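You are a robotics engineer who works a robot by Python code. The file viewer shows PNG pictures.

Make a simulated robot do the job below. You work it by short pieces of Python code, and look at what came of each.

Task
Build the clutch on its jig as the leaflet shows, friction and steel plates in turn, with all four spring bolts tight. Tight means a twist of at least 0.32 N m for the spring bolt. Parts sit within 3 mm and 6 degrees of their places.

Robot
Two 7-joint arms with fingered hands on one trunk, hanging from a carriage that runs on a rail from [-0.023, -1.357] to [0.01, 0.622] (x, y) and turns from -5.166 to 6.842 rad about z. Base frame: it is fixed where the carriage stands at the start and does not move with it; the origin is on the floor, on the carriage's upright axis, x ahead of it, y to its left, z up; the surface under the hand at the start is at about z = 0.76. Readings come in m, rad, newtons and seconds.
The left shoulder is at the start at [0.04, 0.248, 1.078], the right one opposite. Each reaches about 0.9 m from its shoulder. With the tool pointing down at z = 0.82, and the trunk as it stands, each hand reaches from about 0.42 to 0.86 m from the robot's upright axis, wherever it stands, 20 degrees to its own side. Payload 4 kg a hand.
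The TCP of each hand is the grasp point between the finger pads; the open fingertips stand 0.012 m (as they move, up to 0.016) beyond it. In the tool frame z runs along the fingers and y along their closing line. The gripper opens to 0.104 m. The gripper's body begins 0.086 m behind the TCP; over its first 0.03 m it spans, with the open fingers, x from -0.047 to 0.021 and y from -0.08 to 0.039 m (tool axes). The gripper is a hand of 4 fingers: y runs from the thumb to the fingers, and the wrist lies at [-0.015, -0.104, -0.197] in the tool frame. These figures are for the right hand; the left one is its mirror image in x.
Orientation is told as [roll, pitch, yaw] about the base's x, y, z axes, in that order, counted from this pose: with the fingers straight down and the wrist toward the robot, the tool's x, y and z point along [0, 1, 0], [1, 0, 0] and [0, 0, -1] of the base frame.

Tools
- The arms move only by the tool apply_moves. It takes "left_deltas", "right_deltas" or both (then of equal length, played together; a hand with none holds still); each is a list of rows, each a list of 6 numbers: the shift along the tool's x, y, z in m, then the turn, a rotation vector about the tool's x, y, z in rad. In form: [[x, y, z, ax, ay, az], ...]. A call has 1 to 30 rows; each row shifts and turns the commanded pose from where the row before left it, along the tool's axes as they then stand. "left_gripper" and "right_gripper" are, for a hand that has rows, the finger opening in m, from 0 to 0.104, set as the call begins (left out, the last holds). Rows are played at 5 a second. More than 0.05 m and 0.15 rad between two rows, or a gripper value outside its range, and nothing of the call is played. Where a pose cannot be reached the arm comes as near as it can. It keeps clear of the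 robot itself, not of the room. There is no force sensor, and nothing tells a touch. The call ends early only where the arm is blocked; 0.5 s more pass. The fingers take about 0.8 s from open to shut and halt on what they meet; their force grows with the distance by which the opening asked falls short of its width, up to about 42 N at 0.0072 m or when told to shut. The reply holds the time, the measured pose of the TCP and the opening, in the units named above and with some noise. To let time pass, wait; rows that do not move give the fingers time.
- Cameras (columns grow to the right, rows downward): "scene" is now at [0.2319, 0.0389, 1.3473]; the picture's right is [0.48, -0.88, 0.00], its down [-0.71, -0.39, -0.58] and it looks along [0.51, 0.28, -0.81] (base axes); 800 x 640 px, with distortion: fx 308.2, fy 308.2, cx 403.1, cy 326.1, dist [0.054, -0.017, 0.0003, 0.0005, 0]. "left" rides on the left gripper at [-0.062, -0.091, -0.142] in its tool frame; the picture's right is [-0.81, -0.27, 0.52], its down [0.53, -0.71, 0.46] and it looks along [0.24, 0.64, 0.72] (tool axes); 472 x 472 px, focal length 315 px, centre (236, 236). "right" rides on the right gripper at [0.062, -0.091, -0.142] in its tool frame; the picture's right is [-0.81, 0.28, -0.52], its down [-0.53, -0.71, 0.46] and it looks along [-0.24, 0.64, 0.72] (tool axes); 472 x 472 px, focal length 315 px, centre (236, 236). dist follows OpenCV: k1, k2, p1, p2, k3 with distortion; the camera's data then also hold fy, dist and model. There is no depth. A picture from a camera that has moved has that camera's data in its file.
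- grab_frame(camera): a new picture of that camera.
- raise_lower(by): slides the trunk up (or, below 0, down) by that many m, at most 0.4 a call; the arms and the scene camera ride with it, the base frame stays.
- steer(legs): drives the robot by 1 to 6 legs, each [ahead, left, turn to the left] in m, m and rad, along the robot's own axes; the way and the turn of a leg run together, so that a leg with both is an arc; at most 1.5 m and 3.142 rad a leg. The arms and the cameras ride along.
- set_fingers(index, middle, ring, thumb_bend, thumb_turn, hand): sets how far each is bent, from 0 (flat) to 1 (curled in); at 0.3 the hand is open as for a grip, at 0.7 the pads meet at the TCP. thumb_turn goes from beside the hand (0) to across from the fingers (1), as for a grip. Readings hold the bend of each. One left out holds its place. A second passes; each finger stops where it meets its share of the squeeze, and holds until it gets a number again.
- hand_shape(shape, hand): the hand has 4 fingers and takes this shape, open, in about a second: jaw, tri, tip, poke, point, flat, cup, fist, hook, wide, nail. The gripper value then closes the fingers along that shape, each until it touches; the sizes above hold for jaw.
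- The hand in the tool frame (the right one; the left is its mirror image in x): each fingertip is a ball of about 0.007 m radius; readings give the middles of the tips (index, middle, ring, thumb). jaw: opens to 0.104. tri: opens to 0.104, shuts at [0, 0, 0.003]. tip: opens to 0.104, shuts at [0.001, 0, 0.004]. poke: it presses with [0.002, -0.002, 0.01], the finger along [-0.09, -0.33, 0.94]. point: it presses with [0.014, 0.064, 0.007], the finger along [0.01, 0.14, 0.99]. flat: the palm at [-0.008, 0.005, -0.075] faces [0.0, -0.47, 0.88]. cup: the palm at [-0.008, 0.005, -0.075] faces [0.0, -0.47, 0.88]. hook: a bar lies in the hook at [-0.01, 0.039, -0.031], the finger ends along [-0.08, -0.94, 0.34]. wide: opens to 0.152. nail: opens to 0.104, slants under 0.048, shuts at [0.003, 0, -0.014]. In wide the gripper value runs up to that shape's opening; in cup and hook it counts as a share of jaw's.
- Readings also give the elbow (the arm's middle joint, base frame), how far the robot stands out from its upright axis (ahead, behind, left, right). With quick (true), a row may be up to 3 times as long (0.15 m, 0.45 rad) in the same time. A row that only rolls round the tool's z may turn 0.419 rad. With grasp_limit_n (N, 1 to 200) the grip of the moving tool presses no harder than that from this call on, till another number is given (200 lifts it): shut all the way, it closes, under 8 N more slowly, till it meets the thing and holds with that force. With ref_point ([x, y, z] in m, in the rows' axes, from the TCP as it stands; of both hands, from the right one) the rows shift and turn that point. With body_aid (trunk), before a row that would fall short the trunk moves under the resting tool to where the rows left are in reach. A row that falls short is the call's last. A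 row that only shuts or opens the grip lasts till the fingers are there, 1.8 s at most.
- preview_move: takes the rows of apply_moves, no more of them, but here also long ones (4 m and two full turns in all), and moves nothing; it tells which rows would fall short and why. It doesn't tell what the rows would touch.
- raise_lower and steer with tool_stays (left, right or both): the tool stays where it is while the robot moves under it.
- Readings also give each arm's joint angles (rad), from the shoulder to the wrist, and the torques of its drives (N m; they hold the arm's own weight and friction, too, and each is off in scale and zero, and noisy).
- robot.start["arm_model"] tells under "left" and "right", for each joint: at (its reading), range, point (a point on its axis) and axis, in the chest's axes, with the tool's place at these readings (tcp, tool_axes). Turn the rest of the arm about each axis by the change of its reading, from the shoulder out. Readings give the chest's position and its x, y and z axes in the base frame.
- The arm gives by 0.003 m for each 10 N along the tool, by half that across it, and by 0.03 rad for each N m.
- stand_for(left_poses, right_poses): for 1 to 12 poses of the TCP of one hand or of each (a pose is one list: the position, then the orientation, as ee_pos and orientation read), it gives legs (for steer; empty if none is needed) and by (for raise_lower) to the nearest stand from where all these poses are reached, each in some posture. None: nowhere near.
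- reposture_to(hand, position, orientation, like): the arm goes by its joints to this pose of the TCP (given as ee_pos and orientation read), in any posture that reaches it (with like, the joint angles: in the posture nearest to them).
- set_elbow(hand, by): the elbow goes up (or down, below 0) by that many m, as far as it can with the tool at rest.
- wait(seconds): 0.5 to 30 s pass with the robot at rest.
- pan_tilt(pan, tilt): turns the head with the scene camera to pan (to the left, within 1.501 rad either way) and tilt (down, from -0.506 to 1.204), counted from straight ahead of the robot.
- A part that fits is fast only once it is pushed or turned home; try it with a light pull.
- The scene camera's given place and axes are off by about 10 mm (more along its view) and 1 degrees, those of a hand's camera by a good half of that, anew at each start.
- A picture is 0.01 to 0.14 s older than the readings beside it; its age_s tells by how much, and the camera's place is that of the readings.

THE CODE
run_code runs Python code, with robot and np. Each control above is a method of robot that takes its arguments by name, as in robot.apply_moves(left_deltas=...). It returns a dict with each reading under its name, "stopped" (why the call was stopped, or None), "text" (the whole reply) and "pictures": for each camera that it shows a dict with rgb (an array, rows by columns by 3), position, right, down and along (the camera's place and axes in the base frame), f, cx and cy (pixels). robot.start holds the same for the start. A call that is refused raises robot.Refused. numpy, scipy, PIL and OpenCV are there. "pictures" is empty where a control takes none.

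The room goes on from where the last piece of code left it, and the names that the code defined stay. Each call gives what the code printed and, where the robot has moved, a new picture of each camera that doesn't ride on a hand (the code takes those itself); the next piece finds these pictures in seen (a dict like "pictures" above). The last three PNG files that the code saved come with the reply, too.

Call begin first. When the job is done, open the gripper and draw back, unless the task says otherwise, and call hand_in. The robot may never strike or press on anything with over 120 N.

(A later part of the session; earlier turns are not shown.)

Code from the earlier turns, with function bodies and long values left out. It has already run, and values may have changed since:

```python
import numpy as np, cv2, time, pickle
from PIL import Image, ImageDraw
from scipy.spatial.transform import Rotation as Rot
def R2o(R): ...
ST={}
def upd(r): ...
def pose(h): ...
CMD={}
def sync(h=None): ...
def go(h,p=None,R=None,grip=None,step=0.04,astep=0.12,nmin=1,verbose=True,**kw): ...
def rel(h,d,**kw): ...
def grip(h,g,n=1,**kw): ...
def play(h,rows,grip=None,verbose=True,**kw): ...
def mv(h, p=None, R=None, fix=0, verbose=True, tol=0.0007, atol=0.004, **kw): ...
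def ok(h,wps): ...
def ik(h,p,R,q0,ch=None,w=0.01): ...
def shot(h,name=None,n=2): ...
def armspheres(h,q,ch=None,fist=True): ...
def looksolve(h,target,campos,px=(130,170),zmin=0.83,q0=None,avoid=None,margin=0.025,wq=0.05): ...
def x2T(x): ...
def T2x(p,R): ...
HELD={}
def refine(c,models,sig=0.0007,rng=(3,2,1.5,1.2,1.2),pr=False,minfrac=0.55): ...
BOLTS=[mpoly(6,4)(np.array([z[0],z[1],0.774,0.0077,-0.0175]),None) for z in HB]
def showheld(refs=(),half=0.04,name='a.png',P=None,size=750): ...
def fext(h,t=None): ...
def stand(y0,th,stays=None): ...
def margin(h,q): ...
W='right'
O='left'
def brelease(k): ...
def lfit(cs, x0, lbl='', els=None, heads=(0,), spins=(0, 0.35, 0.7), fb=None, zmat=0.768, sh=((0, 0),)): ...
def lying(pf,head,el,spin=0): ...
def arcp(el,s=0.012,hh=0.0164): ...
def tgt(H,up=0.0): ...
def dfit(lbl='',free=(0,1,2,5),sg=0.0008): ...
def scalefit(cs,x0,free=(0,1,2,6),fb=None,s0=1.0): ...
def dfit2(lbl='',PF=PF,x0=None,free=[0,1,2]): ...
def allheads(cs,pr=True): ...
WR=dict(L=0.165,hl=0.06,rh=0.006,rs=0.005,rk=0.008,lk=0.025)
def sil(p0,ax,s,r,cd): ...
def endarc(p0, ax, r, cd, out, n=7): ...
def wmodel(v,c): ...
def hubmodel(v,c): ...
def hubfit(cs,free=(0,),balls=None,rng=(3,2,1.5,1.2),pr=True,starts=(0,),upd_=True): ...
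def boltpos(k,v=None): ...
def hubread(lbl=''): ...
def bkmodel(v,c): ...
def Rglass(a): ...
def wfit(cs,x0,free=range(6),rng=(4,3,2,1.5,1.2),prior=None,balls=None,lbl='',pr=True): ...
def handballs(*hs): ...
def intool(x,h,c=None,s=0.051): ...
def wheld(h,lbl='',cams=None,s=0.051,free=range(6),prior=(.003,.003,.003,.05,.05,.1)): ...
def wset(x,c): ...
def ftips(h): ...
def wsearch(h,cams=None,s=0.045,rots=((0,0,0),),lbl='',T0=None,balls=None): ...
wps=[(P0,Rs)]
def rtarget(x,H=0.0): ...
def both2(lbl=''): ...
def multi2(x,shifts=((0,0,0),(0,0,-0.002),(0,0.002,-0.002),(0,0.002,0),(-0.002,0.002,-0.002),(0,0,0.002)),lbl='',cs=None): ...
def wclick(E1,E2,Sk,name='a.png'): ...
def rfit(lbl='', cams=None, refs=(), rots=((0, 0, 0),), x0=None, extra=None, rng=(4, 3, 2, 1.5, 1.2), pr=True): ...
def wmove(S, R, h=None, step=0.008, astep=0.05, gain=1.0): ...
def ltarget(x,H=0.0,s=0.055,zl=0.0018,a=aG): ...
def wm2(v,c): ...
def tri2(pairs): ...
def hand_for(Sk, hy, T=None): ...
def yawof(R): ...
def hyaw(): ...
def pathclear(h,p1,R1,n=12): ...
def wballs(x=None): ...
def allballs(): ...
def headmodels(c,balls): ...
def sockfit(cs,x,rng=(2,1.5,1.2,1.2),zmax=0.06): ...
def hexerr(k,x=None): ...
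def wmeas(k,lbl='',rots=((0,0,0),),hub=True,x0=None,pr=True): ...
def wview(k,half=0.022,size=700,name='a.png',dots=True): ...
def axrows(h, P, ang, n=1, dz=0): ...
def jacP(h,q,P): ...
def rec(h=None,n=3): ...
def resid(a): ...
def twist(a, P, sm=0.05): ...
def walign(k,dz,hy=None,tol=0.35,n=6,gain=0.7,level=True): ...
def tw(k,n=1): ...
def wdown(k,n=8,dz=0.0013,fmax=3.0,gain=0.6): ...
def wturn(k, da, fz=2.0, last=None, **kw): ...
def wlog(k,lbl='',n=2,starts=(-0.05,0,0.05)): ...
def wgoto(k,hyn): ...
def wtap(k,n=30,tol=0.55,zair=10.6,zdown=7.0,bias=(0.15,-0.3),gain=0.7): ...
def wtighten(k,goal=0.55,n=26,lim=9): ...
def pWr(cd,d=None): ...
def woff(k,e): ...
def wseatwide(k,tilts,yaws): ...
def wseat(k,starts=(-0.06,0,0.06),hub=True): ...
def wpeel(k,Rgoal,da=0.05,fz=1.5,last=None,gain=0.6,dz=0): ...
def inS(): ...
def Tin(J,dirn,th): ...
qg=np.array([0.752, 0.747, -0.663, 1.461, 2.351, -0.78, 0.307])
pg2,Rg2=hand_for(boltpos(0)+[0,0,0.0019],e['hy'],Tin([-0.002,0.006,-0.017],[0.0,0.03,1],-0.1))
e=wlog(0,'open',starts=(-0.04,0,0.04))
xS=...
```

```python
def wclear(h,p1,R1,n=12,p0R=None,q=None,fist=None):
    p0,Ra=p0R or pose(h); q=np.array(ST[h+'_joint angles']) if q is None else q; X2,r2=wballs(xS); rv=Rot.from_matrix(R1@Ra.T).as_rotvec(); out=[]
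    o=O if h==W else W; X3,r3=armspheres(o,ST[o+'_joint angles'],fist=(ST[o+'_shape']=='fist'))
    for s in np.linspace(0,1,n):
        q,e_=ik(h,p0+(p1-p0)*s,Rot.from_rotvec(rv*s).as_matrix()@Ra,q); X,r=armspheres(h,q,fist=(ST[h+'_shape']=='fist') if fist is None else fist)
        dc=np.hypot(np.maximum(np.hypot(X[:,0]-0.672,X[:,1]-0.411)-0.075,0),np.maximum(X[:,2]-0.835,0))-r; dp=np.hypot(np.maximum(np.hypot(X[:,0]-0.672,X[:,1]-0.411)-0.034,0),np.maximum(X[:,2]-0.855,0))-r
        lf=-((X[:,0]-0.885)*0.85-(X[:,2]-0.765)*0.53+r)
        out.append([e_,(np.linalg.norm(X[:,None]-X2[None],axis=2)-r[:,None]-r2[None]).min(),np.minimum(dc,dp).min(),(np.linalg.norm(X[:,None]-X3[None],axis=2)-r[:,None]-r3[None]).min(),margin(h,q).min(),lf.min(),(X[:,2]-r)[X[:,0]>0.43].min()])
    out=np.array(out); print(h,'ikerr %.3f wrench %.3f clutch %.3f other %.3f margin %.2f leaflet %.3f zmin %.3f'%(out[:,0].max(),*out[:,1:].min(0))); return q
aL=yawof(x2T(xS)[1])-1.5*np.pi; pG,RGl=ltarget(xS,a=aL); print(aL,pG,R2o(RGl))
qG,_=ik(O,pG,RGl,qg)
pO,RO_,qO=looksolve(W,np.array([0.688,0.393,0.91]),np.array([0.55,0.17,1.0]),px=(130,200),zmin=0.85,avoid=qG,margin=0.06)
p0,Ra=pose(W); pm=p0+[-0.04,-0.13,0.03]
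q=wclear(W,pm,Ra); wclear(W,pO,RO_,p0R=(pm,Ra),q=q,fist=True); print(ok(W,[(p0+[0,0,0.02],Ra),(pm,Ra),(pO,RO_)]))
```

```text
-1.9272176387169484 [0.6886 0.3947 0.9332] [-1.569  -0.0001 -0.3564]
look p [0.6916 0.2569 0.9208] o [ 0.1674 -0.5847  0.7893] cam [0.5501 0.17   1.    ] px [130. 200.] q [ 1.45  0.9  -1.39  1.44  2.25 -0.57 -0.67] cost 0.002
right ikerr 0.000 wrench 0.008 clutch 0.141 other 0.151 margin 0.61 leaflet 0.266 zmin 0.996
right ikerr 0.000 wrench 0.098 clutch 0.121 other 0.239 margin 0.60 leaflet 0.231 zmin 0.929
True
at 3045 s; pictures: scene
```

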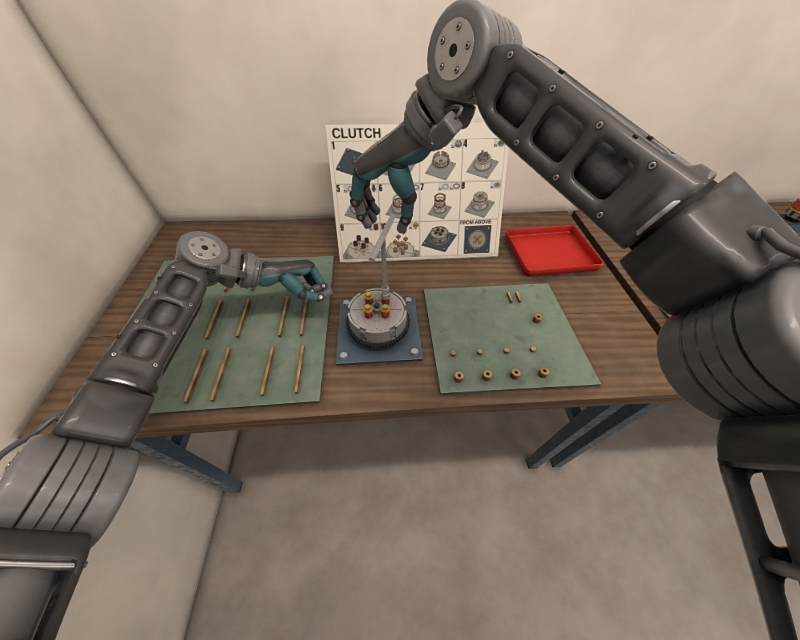

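```python
mv(W,p0+[0,0,0.03],Ra,step=0.015,verbose=False); go(W,pm,Ra,step=0.025,verbose=False)
upd(robot.hand_shape(shape='fist',hand=W)); mv(W,pO,RO_,step=0.025,astep=0.08)
p1,R1=pose(O); pa=np.array([0.705,0.53,0.93]); pPre=pG-RGl[:,2]*0.085
q=wclear(O,pa,R1); q=wclear(O,pPre,RGl,p0R=(pa,R1),q=q); print(np.round(q,2)); q=wclear(O,pG-RGl[:,2]*0.03,RGl,p0R=(pPre,RGl),q=q,fist=False)
print(ok(O,[(pa,R1),(pPre,RGl),(pG,RGl),(pG+[0,0,0.05],RGl)]))
```

```text
right p [0.6926 0.2578 0.9216] o [ 0.165 -0.586  0.788] gap 0.0 err mm [1.  0.9 0.8] mrad [-1. -2. -3.] t 3051.1
left ikerr 0.000 wrench 0.098 clutch 0.021 other 0.221 margin 0.57 leaflet 0.126 zmin 0.811
left ikerr 0.000 wrench 0.091 clutch 0.067 other 0.198 margin 0.54 leaflet 0.160 zmin 0.848
[ 1.08  0.25 -0.54  0.75  2.09 -1.12  0.16]
left ikerr 0.000 wrench 0.019 clutch 0.045 other 0.115 margin 0.64 leaflet 0.160 zmin 0.835
True
at 3051 s; pictures: scene
```

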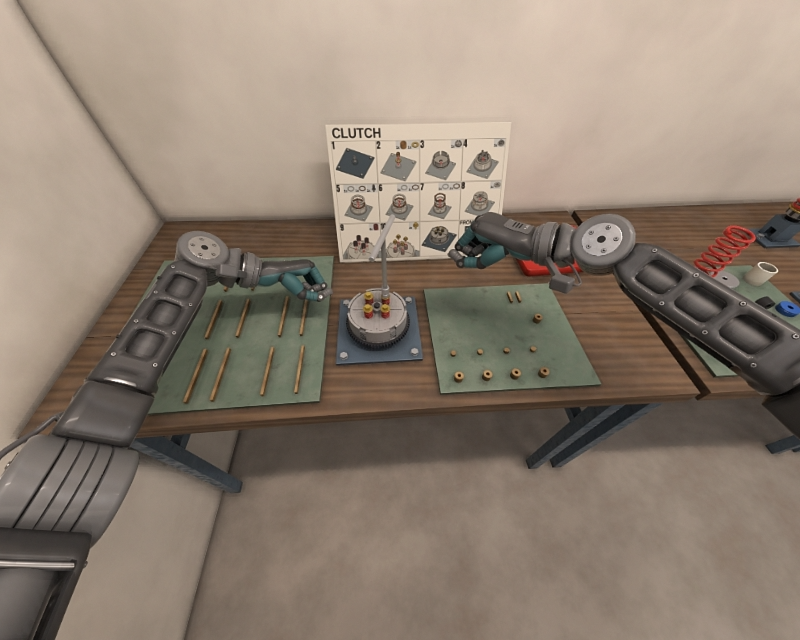

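```python
mv(O,pa,R1,step=0.02,verbose=False); go(O,pPre,RGl,step=0.02,astep=0.08,verbose=False)
upd(robot.hand_shape(shape='tri',hand=O)); sync(O); grip(O,0.034,n=2,verbose=False)
mv(O,pG-RGl[:,2]*0.03,RGl,step=0.012,fix=1)
cs=[refine(shot(h),BOLTS,pr=True) for h in (O,W)]; x=wfit(cs,xS,balls=handballs(O,W),lbl='both'); intool(x,O,s=0.055); print(ftips(O))
Image.fromarray(np.hstack([c['rgb'] for c in cs])).save('b.png'); showheld(half=0.1,size=700,P=xS[:3]+[0,0,0.07])
```

```text
left p [0.699  0.4241 0.9332] o [-1.564 -0.003 -0.357] gap 0.0329 err mm [-0.   1.3 -0. ] mrad [ 4. -4. -1.] t 3060.3
  refine left [0. 0. 0. 0. 0. 0.] [0.   0.33 0.   0.  ]
  refine right [ 0.8 -0.1  0.6  0.1 -0.4 -0.2] [0.46 1.   0.   0.  ]
both wrench [ 0.6866  0.3908  0.8477 -0.0132  0.0078  2.7864] J [0.6877 0.3926 0.9874] sc 0.61
  in left tool: pt [ 0.6  0.1 34.4] shaft [-1.     0.006 -0.021] handle [-0.006 -1.     0.001]
[[-7.8, 23.5, 3.7], [9.7, 24.0, 4.4], [24.8, -6.7, -55.3], [-0.2, -25.1, 2.9]]
at 3060 s; pictures: scene, b.png, a.png
```

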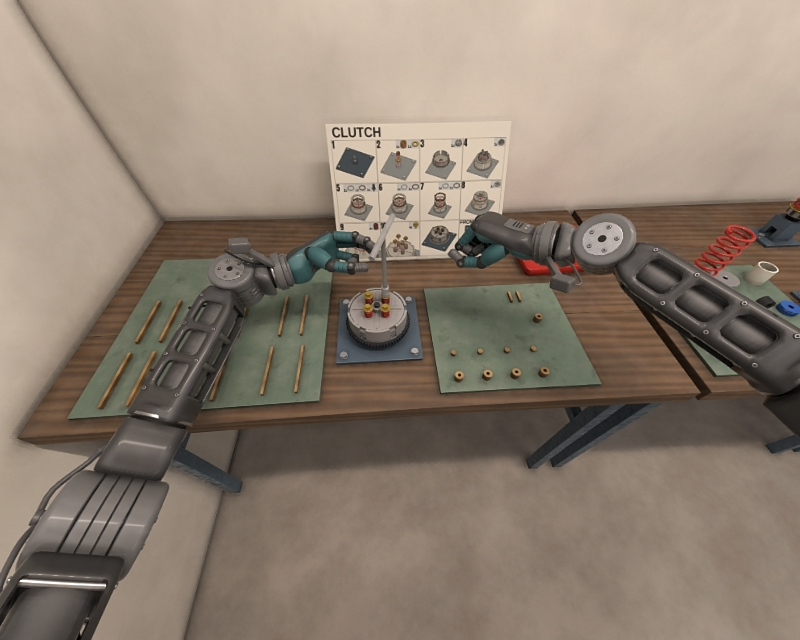

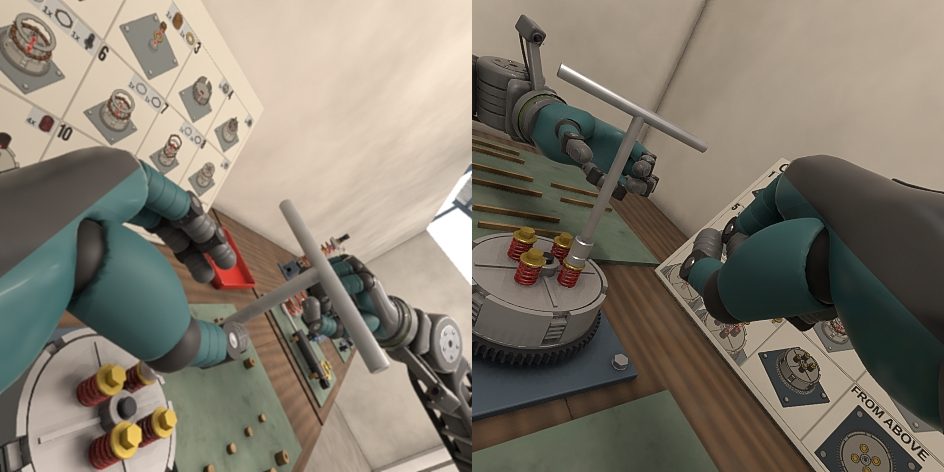

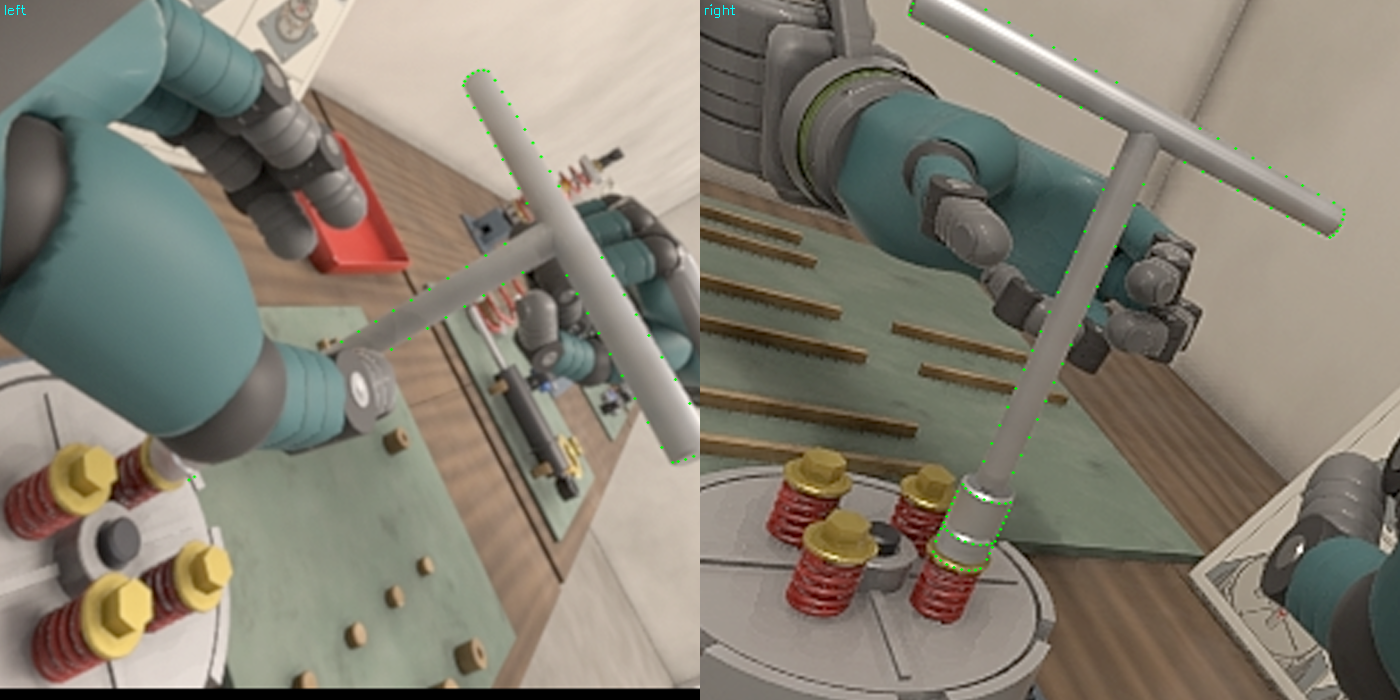

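```python
pt,Rt=cs[0]['tool']; CMD[O]=(pt.copy(),Rt.copy())
go(O,pt+Rt@[0,0,0.0315],RGl,step=0.006,verbose=False)
for i in range(3):
    cs=[shot(O),refine(shot(W),BOLTS)]; x=wfit(cs,xS,balls=handballs(O,W),lbl='both',prior=(.001,.001,.0005,.02,.02,.05)); intool(x,O,s=0.055)
    p,R=x2T(x); pt,Rt=cs[0]['tool']; v=Rt.T@(p+R[:,2]*(WR['L']-0.055)-pt)-[0,0,0.0018]; v[0]=0
    if np.linalg.norm(v)<0.0009: break
    CMD[O]=(pt.copy(),Rt.copy()); go(O,pt+Rt@v*0.75,RGl,step=0.004,verbose=False)
grip(O,0.0,n=3,grasp_limit_n=9)
cs=[shot(O),refine(shot(W),BOLTS)]; x=wfit(cs,x,balls=handballs(O,W),lbl='closed'); intool(x,O,s=0.055); wset(x,cs[0]); print(ftips(O),np.round(fext(O),1))
showheld(half=0.1,size=700,P=xS[:3]+[0,0,0.07])
```

```text
both wrench [ 0.6881  0.3933  0.8483  0.0028 -0.0015  2.7894] J [0.6879 0.3929 0.988 ] sc 0.52
  in left tool: pt [1.5 0.1 1. ] shaft [-1.     0.003 -0.003] handle [-0.003 -1.     0.005]
left p [0.6882 0.3933 0.935 ] o [-1.564 -0.003 -0.357] gap 0.0006 err mm [-0.  -1.4  2. ] mrad [ 4. -4. -1.] t 3063.9
closed wrench [ 0.6862  0.3903  0.8476 -0.0425 -0.0056  3.0397] J [0.6855 0.3963 0.9872] sc 0.40
  in left tool: pt [ 1.9 -2.6  0.5] shaft [-0.999 -0.016 -0.043] handle [ 0.005 -0.968  0.253]
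[[-8.9, 3.6, 4.1], [9.5, 2.3, 2.2], [24.5, -6.9, -59.5], [-1.5, -7.8, 1.0]] [-0.4 -0.9  0.8]
at 3064 s; pictures: scene, a.png
```

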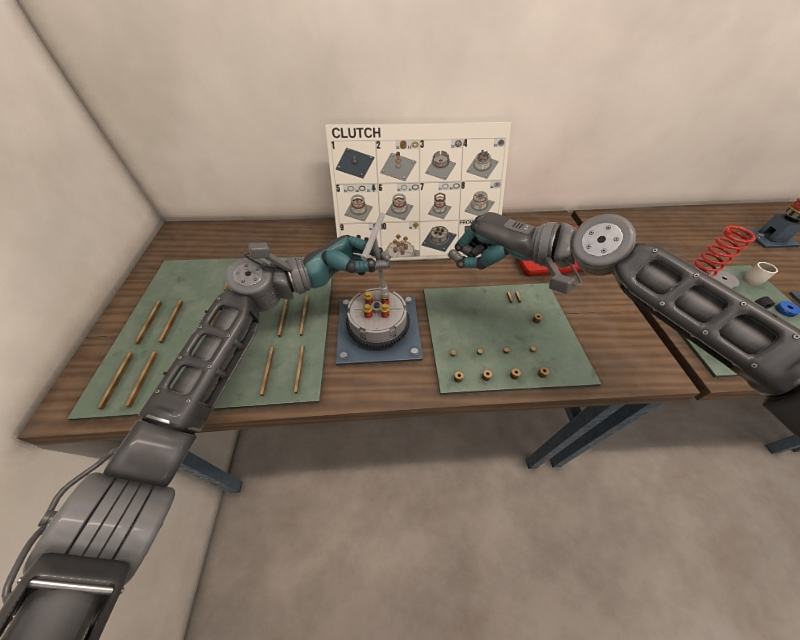

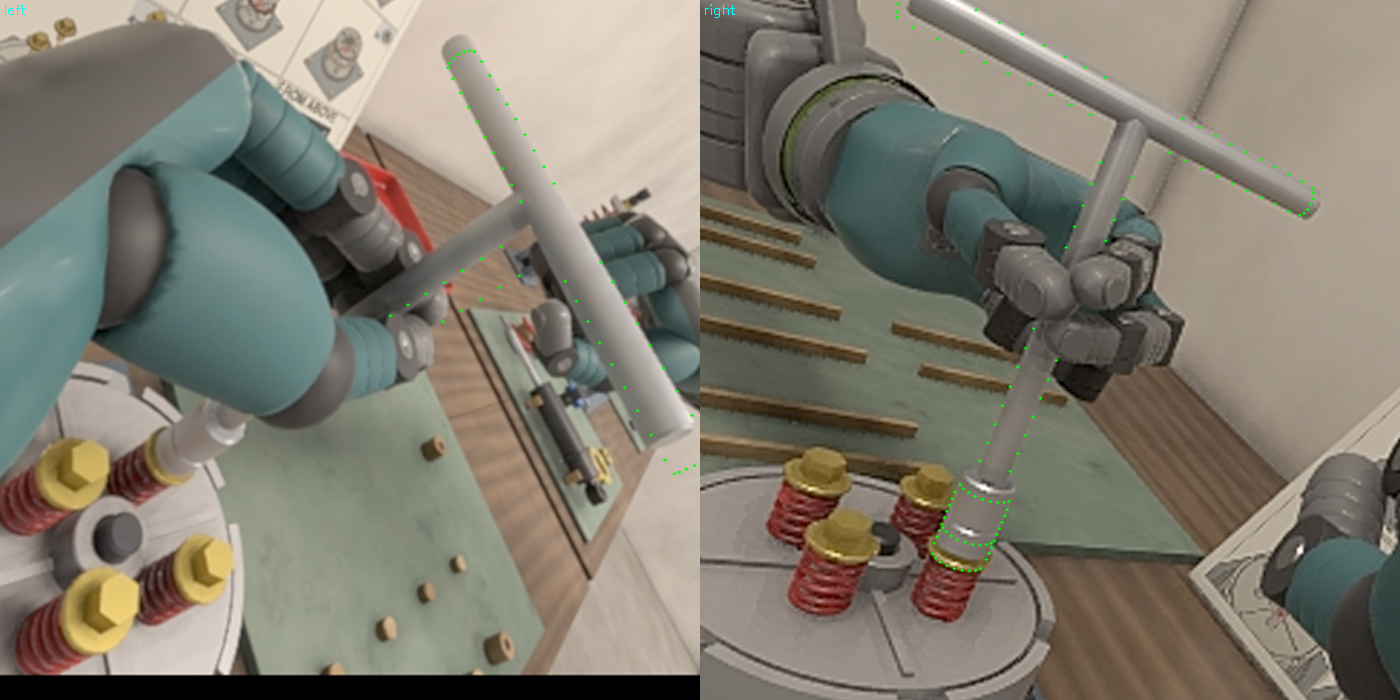

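```python
def lstand(lbl,x0s):
    cs=[shot(O),refine(shot(W),BOLTS)]; best=None
    for x0 in x0s:
        x=wfit(cs,x0,free=[3,4,5],balls=handballs(O,W),pr=False,rng=(6,4,3,2,1.5)); x=wfit(cs,x,balls=handballs(O,W),pr=False,prior=(.0007,.0007,.0007,.05,.05,.1),rng=(2,1.5,1.2,1.2))
        if best is None or HELD['sc']>best[0]: best=(HELD['sc'],x,HELD['cs'])
    HELD['sc'],x,HELD['cs']=best; HELD['x']=x; wset(x,cs[0]); print(lbl,np.round(x,4),'sc %.2f'%best[0],ftips(O)[:2],ftips(O)[3],'F',np.round(fext(O),1)); intool(x,O,s=0.055); return x
x0s=[xS+[0,0,0,a,b,c] for a,b in ((0,0),(-0.05,0.02),(-0.1,0.03)) for c in (0,0.1,0.2)]
x=lstand('closed',x0s)
grip(O,0.024,n=2,verbose=False); x=lstand('open',x0s)
showheld(half=0.1,size=700,P=xS[:3]+[0,0,0.07])
```

```text
closed [ 0.6884  0.3939  0.8486 -0.1052  0.0312  2.7649] sc 0.58 [[-8.9, 3.6, 4.1], [9.5, 2.3, 2.2]] [-1.5, -7.8, 1.0] F [-0.4 -0.9  0.8]
  in left tool: pt [ 1.4 -0.8 -9.7] shaft [-0.993 -0.004 -0.115] handle [ 0.006 -1.    -0.019]
open [ 0.6881  0.3933  0.8484 -0.0019  0.0022  2.8483] sc 0.54 [[-8.6, 18.6, 3.7], [8.8, 19.3, 3.8]] [-0.3, -18.6, 2.3] F [0.2 0.2 0.1]
  in left tool: pt [1.1 0.2 1.3] shaft [-1.     0.005 -0.009] handle [-0.005 -0.998  0.063]
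at 3065 s; pictures: scene, a.png
```

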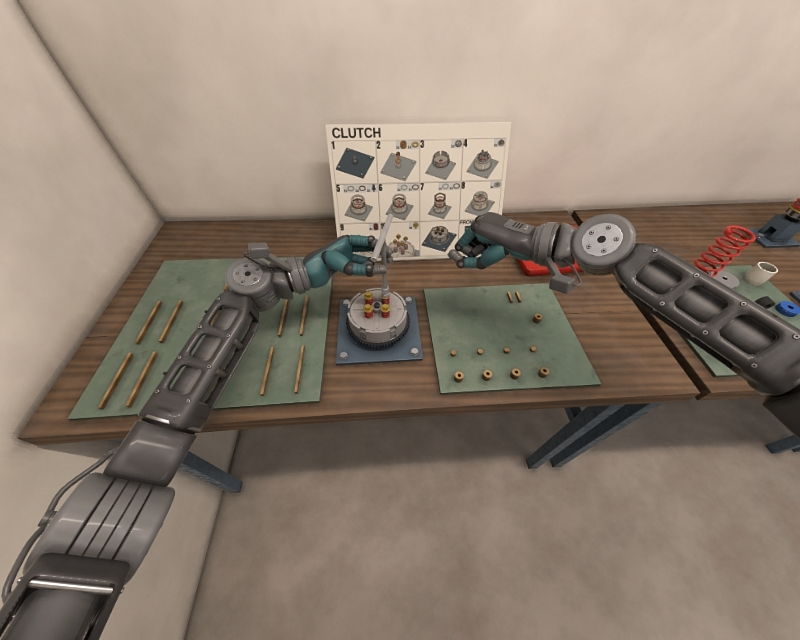

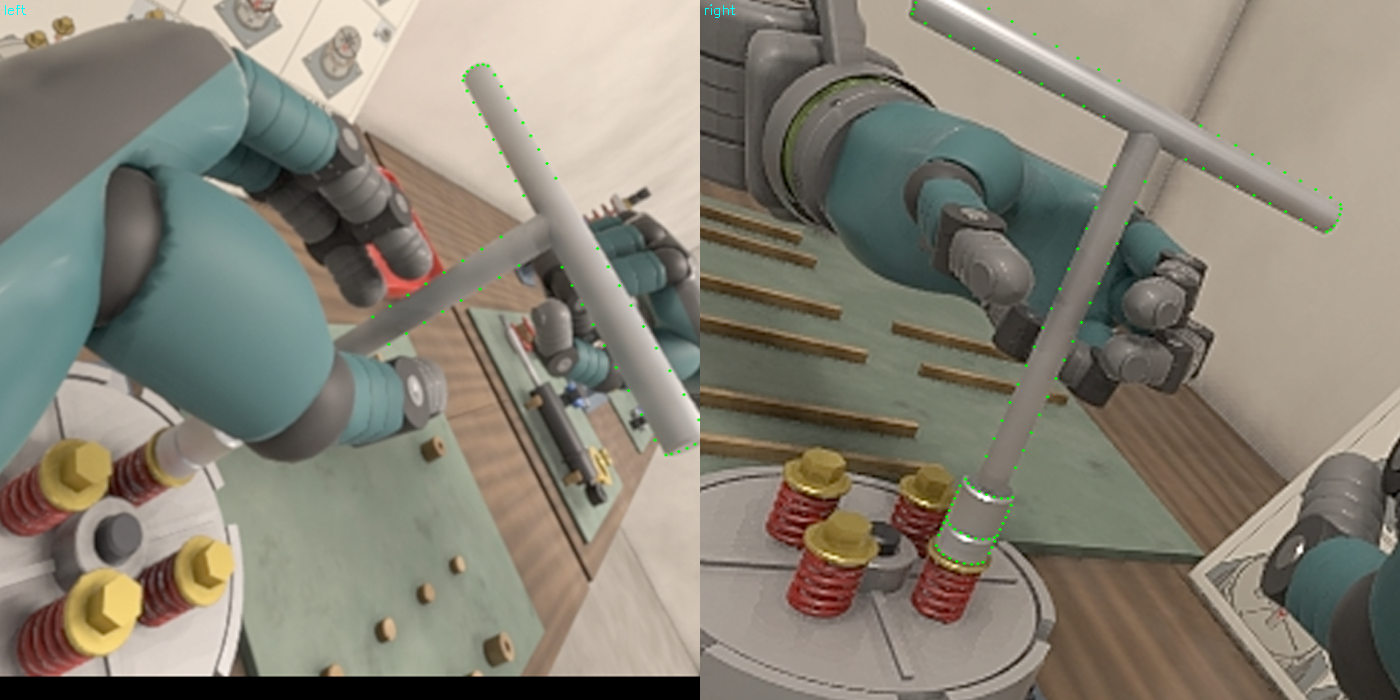

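```python
RGl=Rglass(yawof(x2T(x)[1])-1.5*np.pi)
for i in range(5):
    p,R=x2T(x); pt,Rt=HELD['cs'][0]['tool']; v=Rt.T@(p+R[:,2]*(WR['L']-0.052)-pt)-[0,0,0.0031]
    if np.linalg.norm(v[1:])<0.0006 and abs(v[0])<0.002: break
    CMD[O]=(pt.copy(),Rt.copy()); go(O,pt+Rt@v*0.7,RGl,step=0.004,verbose=False); x=lstand('adj',[x])
xS=x.copy(); x0s=[xS+[0,0,0,a,b,c] for a,b in ((0,0),(-0.05,0.02),(-0.1,0.03),(0.05,-0.02),(0.1,-0.03)) for c in (-0.07,0.0,0.07)]
grip(O,0.014,n=2,verbose=False); grip(O,0.0,n=5,grasp_limit_n=6); x=lstand('closed',x0s)
showheld(half=0.1,size=700,P=xS[:3]+[0,0,0.07])
```

```text
adj [ 0.6867  0.391   0.8494 -0.0265  0.0162  2.827 ] sc 0.50 [[-8.6, 18.6, 3.7], [8.8, 19.3, 3.8]] [0.2, -20.5, 2.7] F [ 0.9 -0.4  0. ]
  in left tool: pt [ 1.6 -0.6  2.9] shaft [-0.999  0.007 -0.033] handle [-0.006 -1.    -0.02 ]
adj [ 0.6865  0.3911  0.8492 -0.0236  0.0161  2.8227] sc 0.51 [[-8.6, 18.6, 3.7], [8.8, 19.3, 3.8]] [0.2, -20.5, 2.7] F [ 0.1 -0.7 -0.1]
  in left tool: pt [ 2.7 -0.3  2.8] shaft [-1.     0.009 -0.021] handle [-0.008 -1.    -0.025]
left p [0.6889 0.3951 0.9366] o [-1.578 -0.001 -0.295] gap 0.0053 err mm [-0.3 -1.  -0. ] mrad [-7.  1. -2.] t 3069.0
closed [ 0.6866  0.3912  0.8492 -0.0248  0.0156  2.8067] sc 0.50 [[-9.0, 8.4, 3.8], [9.4, 9.1, 4.0]] [-0.4, -10.3, 2.5] F [ 0.1 -0.2  0.4]
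  in left tool: pt [ 2.9 -0.1  2.8] shaft [-1.     0.008 -0.022] handle [-0.007 -0.999 -0.041]
at 3069 s; pictures: scene, a.png
```

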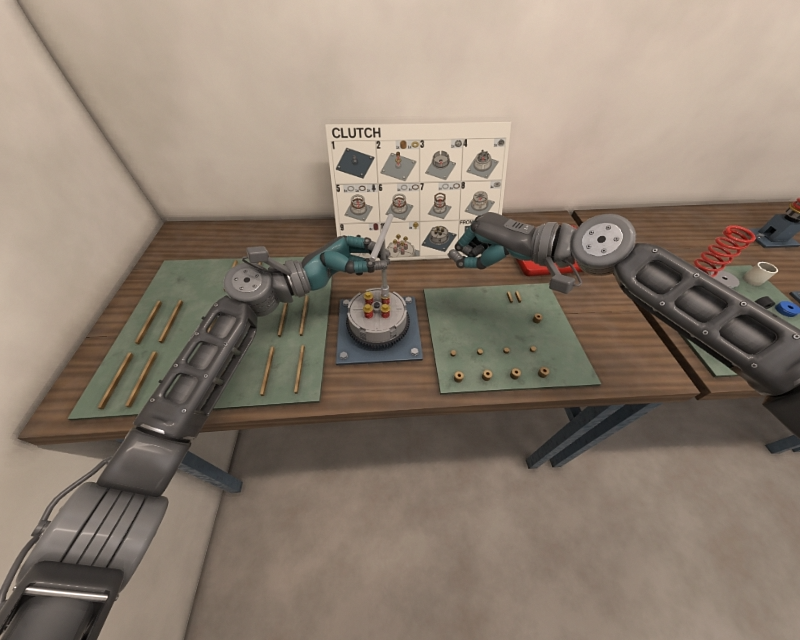

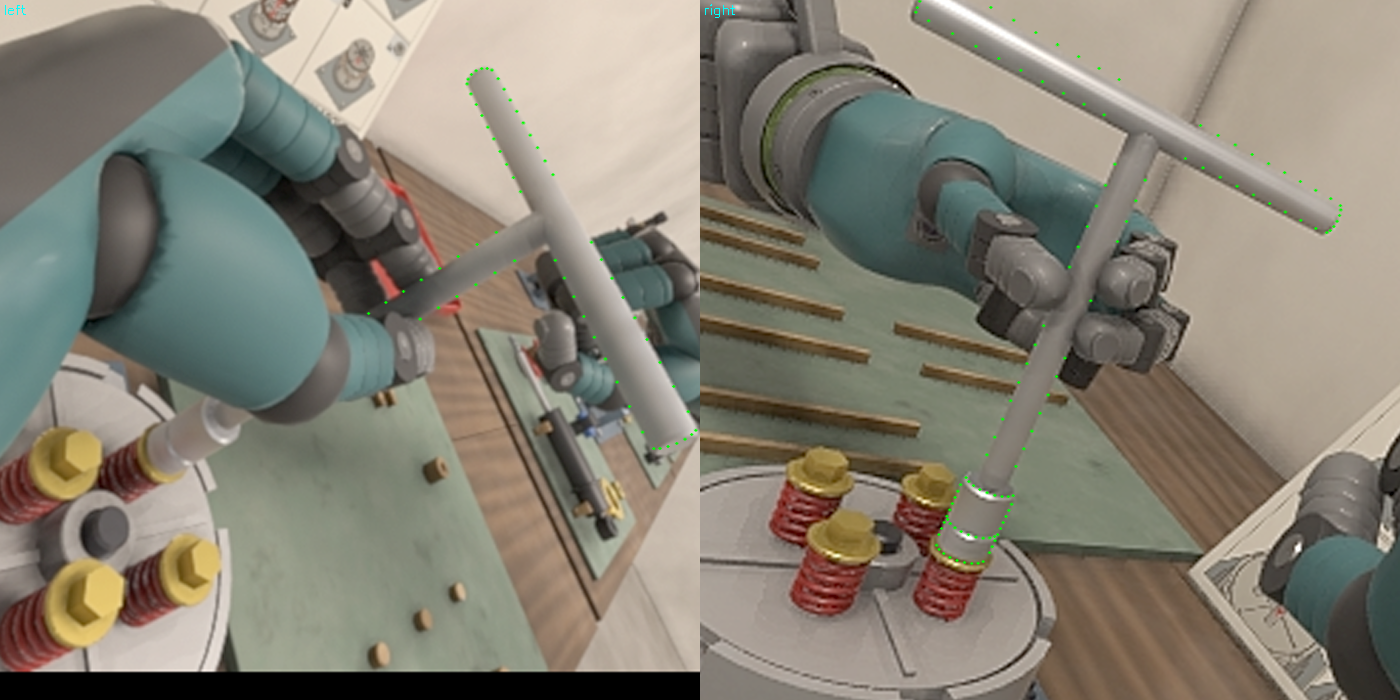

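```python
def lheld(lbl,cams=(O,W),rots=((0,0,0),)):
    cs=[shot(h) for h in cams]; pt,Rt=cs[0]['tool']; p0,R0_=HELD['T']; best=None; pin=p0+R0_[:,2]*(WR['L']-0.052)
    for rv in rots:
        R=Rot.from_rotvec(rv).as_matrix()@R0_; x=wfit(cs,T2x(pt+Rt@(pin-R[:,2]*(WR['L']-0.052)),Rt@R),balls=handballs(O,W),pr=False,rng=(5,3,2,1.5,1.2))
        if best is None or HELD['sc']>best[0]: best=(HELD['sc'],x,HELD['cs'])
    HELD['sc'],x,HELD['cs']=best; HELD['x']=x; wset(x,cs[0]); print(lbl,np.round(x,4),'sc %.2f gap %.4f'%(best[0],ST['left_finger_gap']),'F',np.round(fext(O),1),end=''); intool(x,O,s=0.052); return x
grip(O,0.0,n=5,grasp_limit_n=8,verbose=False); x=lheld('8N')
sync(O); rel(O,[0,0,0.003],step=0.001,verbose=False); x=lheld('up3')
for i in range(2):
    play(O,[[0.]*6]*12,verbose=False); x=lheld('hold')
showheld(half=0.1,size=700,P=xS[:3]+[0,0,0.07])
```

```text
8N [ 0.6837  0.3879  0.8499 -0.0683  0.04    2.7659] sc 0.49 gap 0.0050 F [ 0.2 -0.3 -0.1]  in left tool: pt [-0.7 -0.9  2.5] shaft [-0.997  0.018 -0.071] handle [-0.013 -0.997 -0.082]
up3 [ 0.6829  0.3862  0.8512 -0.0809  0.0417  2.7477] sc 0.55 gap 0.0050 F [-0.1  0.6 -1.4]  in left tool: pt [-0.5 -1.3  2.8] shaft [-0.996  0.016 -0.084] handle [-0.008 -0.995 -0.099]
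hold [ 0.6829  0.3863  0.8514 -0.0819  0.0443  2.7432] sc 0.52 gap 0.0050 F [ 0.1 -0.2 -1.4]  in left tool: pt [-0.5 -1.2  2.5] shaft [-0.996  0.019 -0.085] handle [-0.01  -0.994 -0.105]
hold [ 0.6827  0.3858  0.8515 -0.0848  0.0453  2.745 ] sc 0.51 gap 0.0050 F [ 0.1  0.2 -1.5]  in left tool: pt [-0.5 -1.3  2.8] shaft [-0.996  0.019 -0.088] handle [-0.01  -0.995 -0.103]
at 3076 s; pictures: scene, a.png
```

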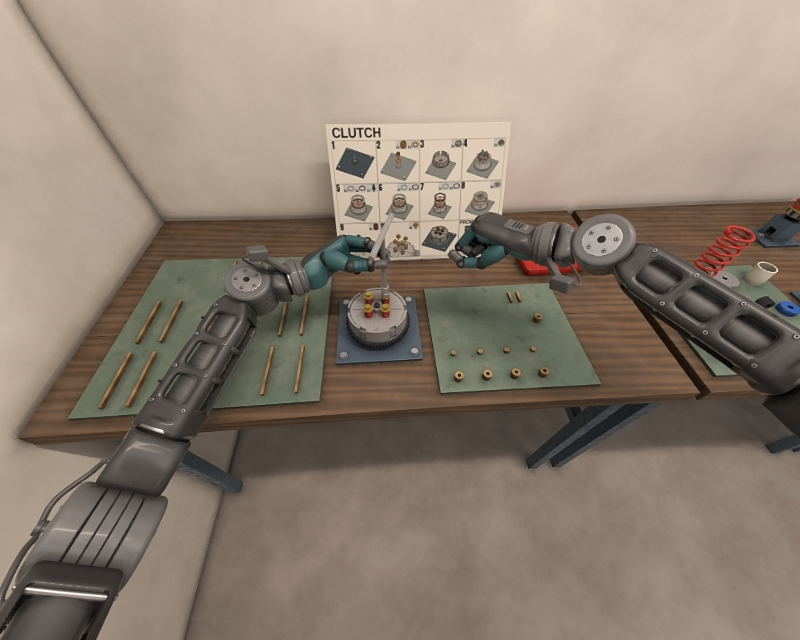

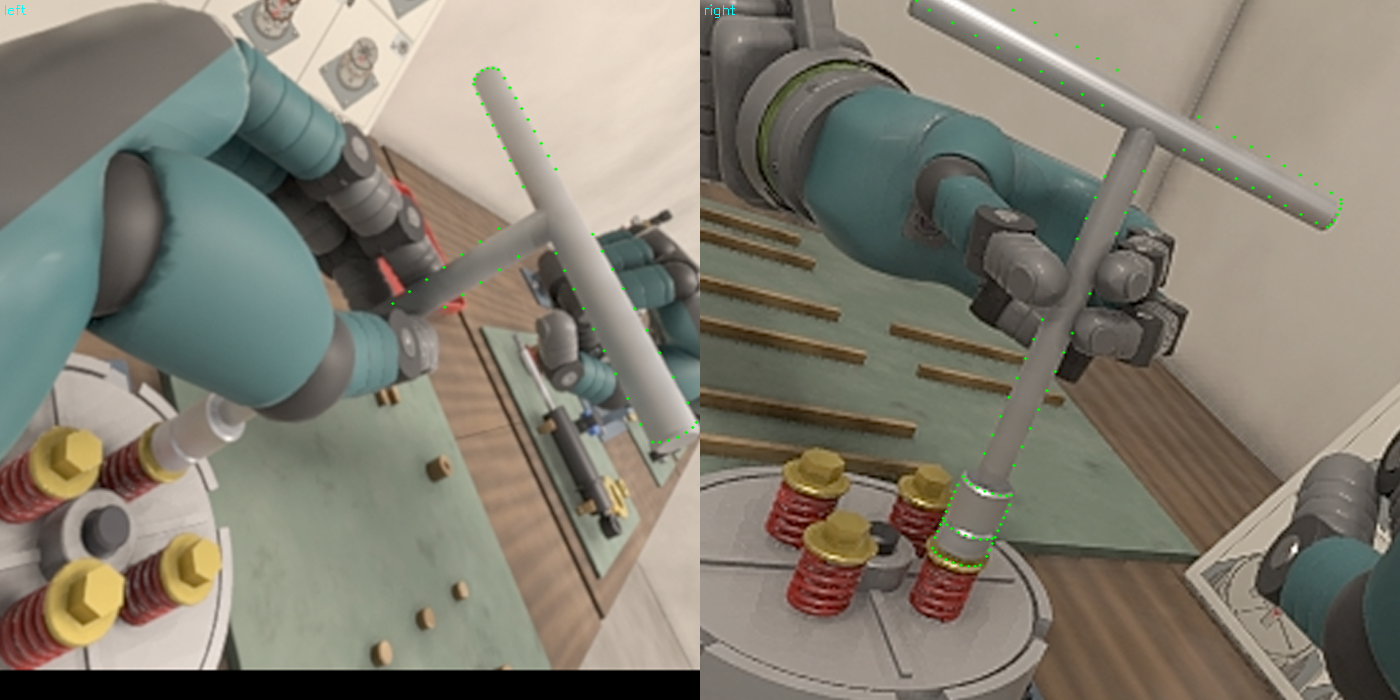

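```python
sync(O); rel(O,[0,0,0.009],step=0.002,verbose=False); print(np.round(fext(O),1),ST['left_finger_gap'])
rel(O,[0,0,0.05],step=0.008,verbose=False); print(np.round(fext(O),1),ST['left_finger_gap'])
HELD['T']=(np.array([0.0877,0,0.003]),np.stack([[0,-1.,0],np.cross([-1.,0,0],[0,-1.,0]),[-1.,0,0]],1))
x=lheld('lifted',rots=((0,0,0),(0,0.05,0),(0,-0.05,0)))
cs=[refine(shot(W),BOLTS)]; v,cc=hubfit(cs,free=(0,),balls=handballs(W,O),upd_=False)
showheld(half=0.1,size=700,P=x[:3]+[0,0,0.07])
pP=pO+[-0.06,-0.08,0.13]
if ok(W,[(pP,RO_)]) and ST['left_finger_gap']>0.004:
    mv(W,pP,RO_,step=0.03)
    for h in (O,W):
        X,r=armspheres(h,ST[h+'_joint angles'],fist=h==W); k=X[:,0]>0.45; print(h,'zmin',np.round((X[k,2]-r[k]).min(),3),'ymin',np.round(X[:,1].min(),3),ST[h+'_elbow'])
```

```text
[-0.  -0.9 -1.3] 0.0046
[ 0.3 -0.7 -1.5] 0.0046
lifted [ 0.6838  0.3844  0.9104 -0.0866  0.0274  2.7761] sc 0.46 gap 0.0046 F [ 0.3 -0.7 -1.5]  in left tool: pt [-0.2 -1.4  4.1] shaft [-0.997 -0.    -0.083] handle [ 0.006 -0.997 -0.071]
hub -0.834 [0.6719 0.4111 0.8464] hex rel deg [30.8  2.5 56.   9.3] sc 0.72
right p [0.6316 0.176  1.0545] o [ 0.165 -0.586  0.789] gap 0.0 err mm [ 0.  -0.9  3.7] mrad [-1. -2. -2.] t 3080.9
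left zmin 0.87 ymin 0.395 [0.3352, 0.745, 0.8853]
right zmin 1.063 ymin -0.106 [0.2139, -0.1067, 1.0437]
at 3081 s; pictures: scene, a.png
```

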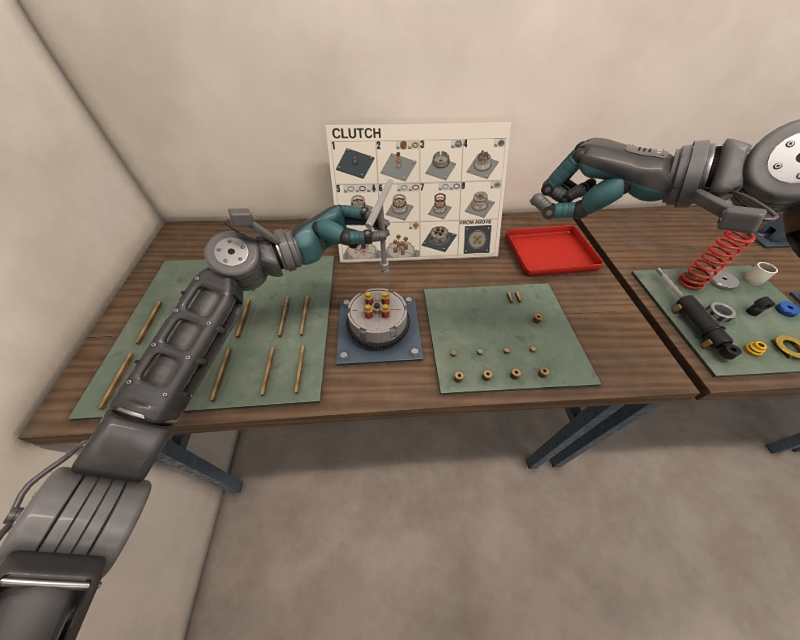

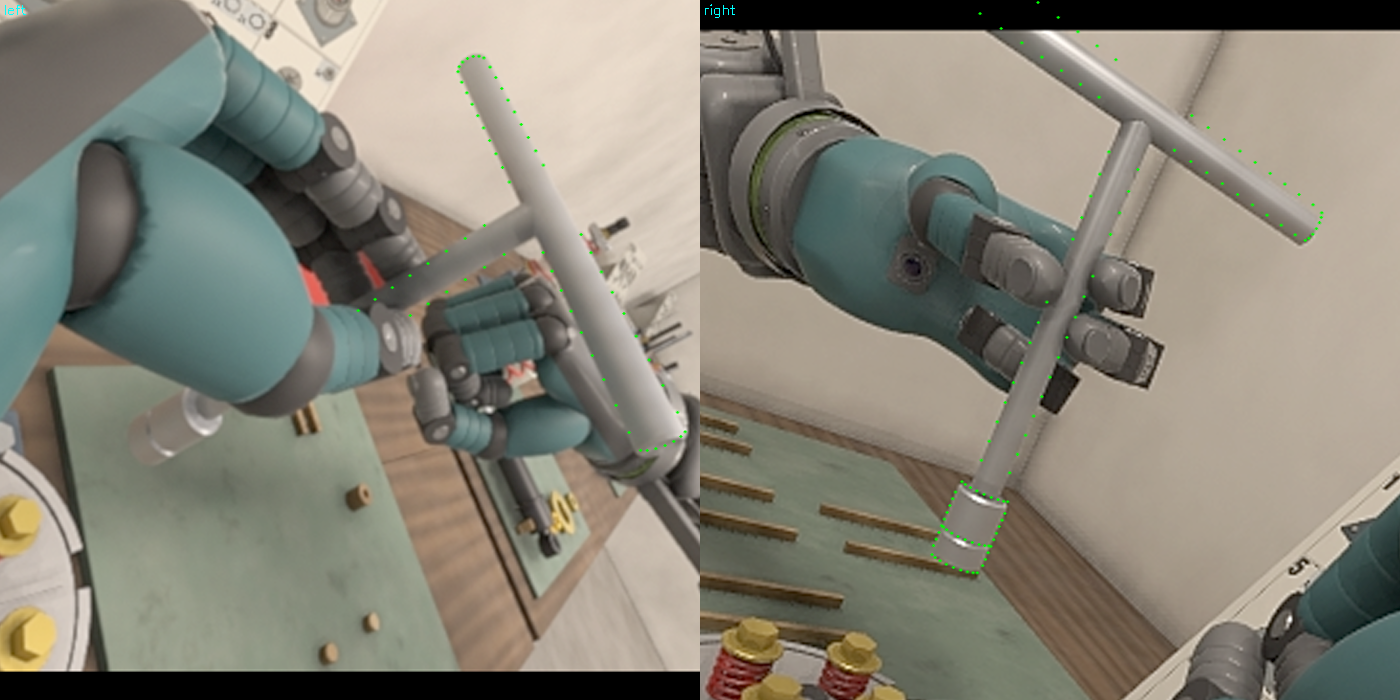

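```python
def lown(lbl,rots=((0,0,0),(0,0.05,0),(0,-0.05,0))):
    # left camera only, socket included
    c=shot(O); pt,Rt=c['tool']; p0,R0_=HELD['T']; pin=p0+R0_[:,2]*(WR['L']-0.052); best=None; X,r=handballs(O); 
    for rv in rots:
        R=Rot.from_rotvec(rv).as_matrix()@R0_; x=wfit([c],T2x(pt+Rt@(pin-R[:,2]*(WR['L']-0.052)),Rt@R),balls=(X,r*0.8),pr=False,rng=(6,4,3,2,1.5,1.2),prior=(.002,.002,.002,.1,.1,.1))
        if best is None or HELD['sc']>best[0]: best=(HELD['sc'],x,HELD['cs'])
    HELD['sc'],x,HELD['cs']=best; HELD['x']=x; wset(x,c); print(lbl,'sc %.2f gap %.4f'%(best[0],ST['left_finger_gap']),'F',np.round(fext(O),1),end=''); intool(x,O,s=0.052); return x
HELD['T']=(np.array([0.0877,0,0.003]),np.stack([[0,-1.,0],np.cross([-1.,0,0],[0,-1.,0]),[-1.,0,0]],1))
x=lown('before')
stand(0.0,0.0); sync(); x=lown('after drive')
pw,Rw_=wps[-1]; wclear(O,pw,Rw_)
if ok(O,[(pw+[0,0,0.04],Rw_),(pw,Rw_)]):
    mv(O,pw+[0,0,0.04],Rw_,step=0.015,astep=0.05,verbose=False); go(O,pw,Rw_,step=0.01); x=lown('over mat')
showheld(half=0.1,size=700,P=x[:3]+[0,0,0.07])
```

```text
before sc 0.70 gap 0.0046 F [ 0.7 -0.9 -1.3]  in left tool: pt [-0.  -1.3 -0.1] shaft [-1.    -0.018  0.008] handle [ 0.018 -0.999 -0.041]
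[] None [-0.0001, 0.0056, 1.0202] [0.002, 0.0082, 0.017] [0.6817, -0.0138, 0.9971] [0.6269, -0.2333, 1.0525]
after drive sc 0.68 gap 0.0046 F [ 0.4 -0.1 -1.3]  in left tool: pt [-0.3 -2.1 -0. ] shaft [-1.    -0.015 -0.026] handle [ 0.016 -0.998 -0.06 ]
left ikerr 0.000 wrench 0.085 clutch 0.030 other 0.202 margin 0.70 leaflet 0.227 zmin 0.808
left p [0.6078 0.0794 0.8909] o [-1.573 -0.003 -0.23 ] gap 0.0048 err mm [-2.2 -0.6 -2.1] mrad [-3. -2. -1.] t 3087.4
over mat sc 0.68 gap 0.0048 F [ 0.7 -0.4 -1.4]  in left tool: pt [ 0.1 -1.5 -0.3] shaft [-1.    -0.003  0.015] handle [ 0.003 -0.999 -0.044]
at 3087 s; pictures: scene, a.png
```

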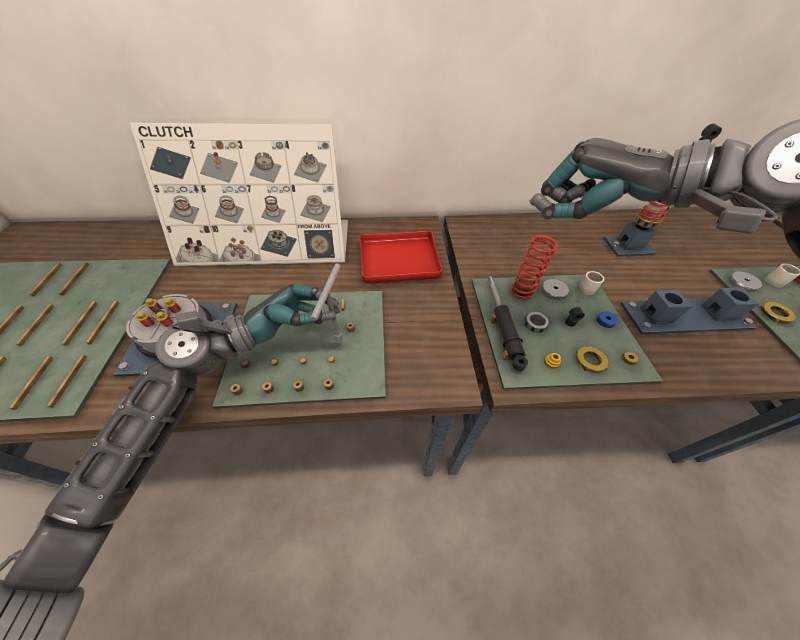

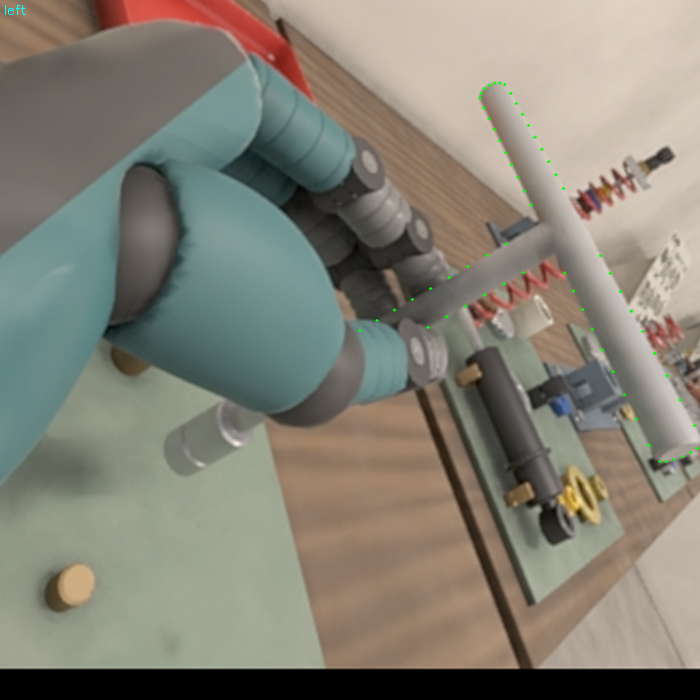

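```python
if ok(O,wps[::-1][1:]):
    for pw,Rw_ in wps[::-1][1:]:
        go(O,pw+[0,0,0.004],Rw_,step=0.01,astep=0.06,verbose=False); x=lown('turn')
        if HELD['sc']<0.35 or ST['left_finger_gap']<0.003: break
print(np.round(x,4),np.round(x2T(x)[1],3))
showheld(half=0.1,size=700,P=pose(O)[0])
```

```text
turn sc 0.37 gap 0.0032 F [ 0.7 -1.  -1.5]  in left tool: pt [ 0.4 -0.2  1.4] shaft [-1.     0.007 -0.016] handle [-0.006 -0.999 -0.038]
turn sc 0.31 gap 0.0032 F [ 0.3  0.1 -1.1]  in left tool: pt [0.  2.4 4.1] shaft [-0.997  0.039  0.064] handle [-0.044 -0.997 -0.067]
[ 0.6598  0.1073  0.8234  0.3999 -0.5771  2.4572] [[-0.721 -0.445 -0.531]
 [ 0.669 -0.645 -0.368]
 [-0.179 -0.621  0.763]]
at 3091 s; pictures: scene, a.png
```

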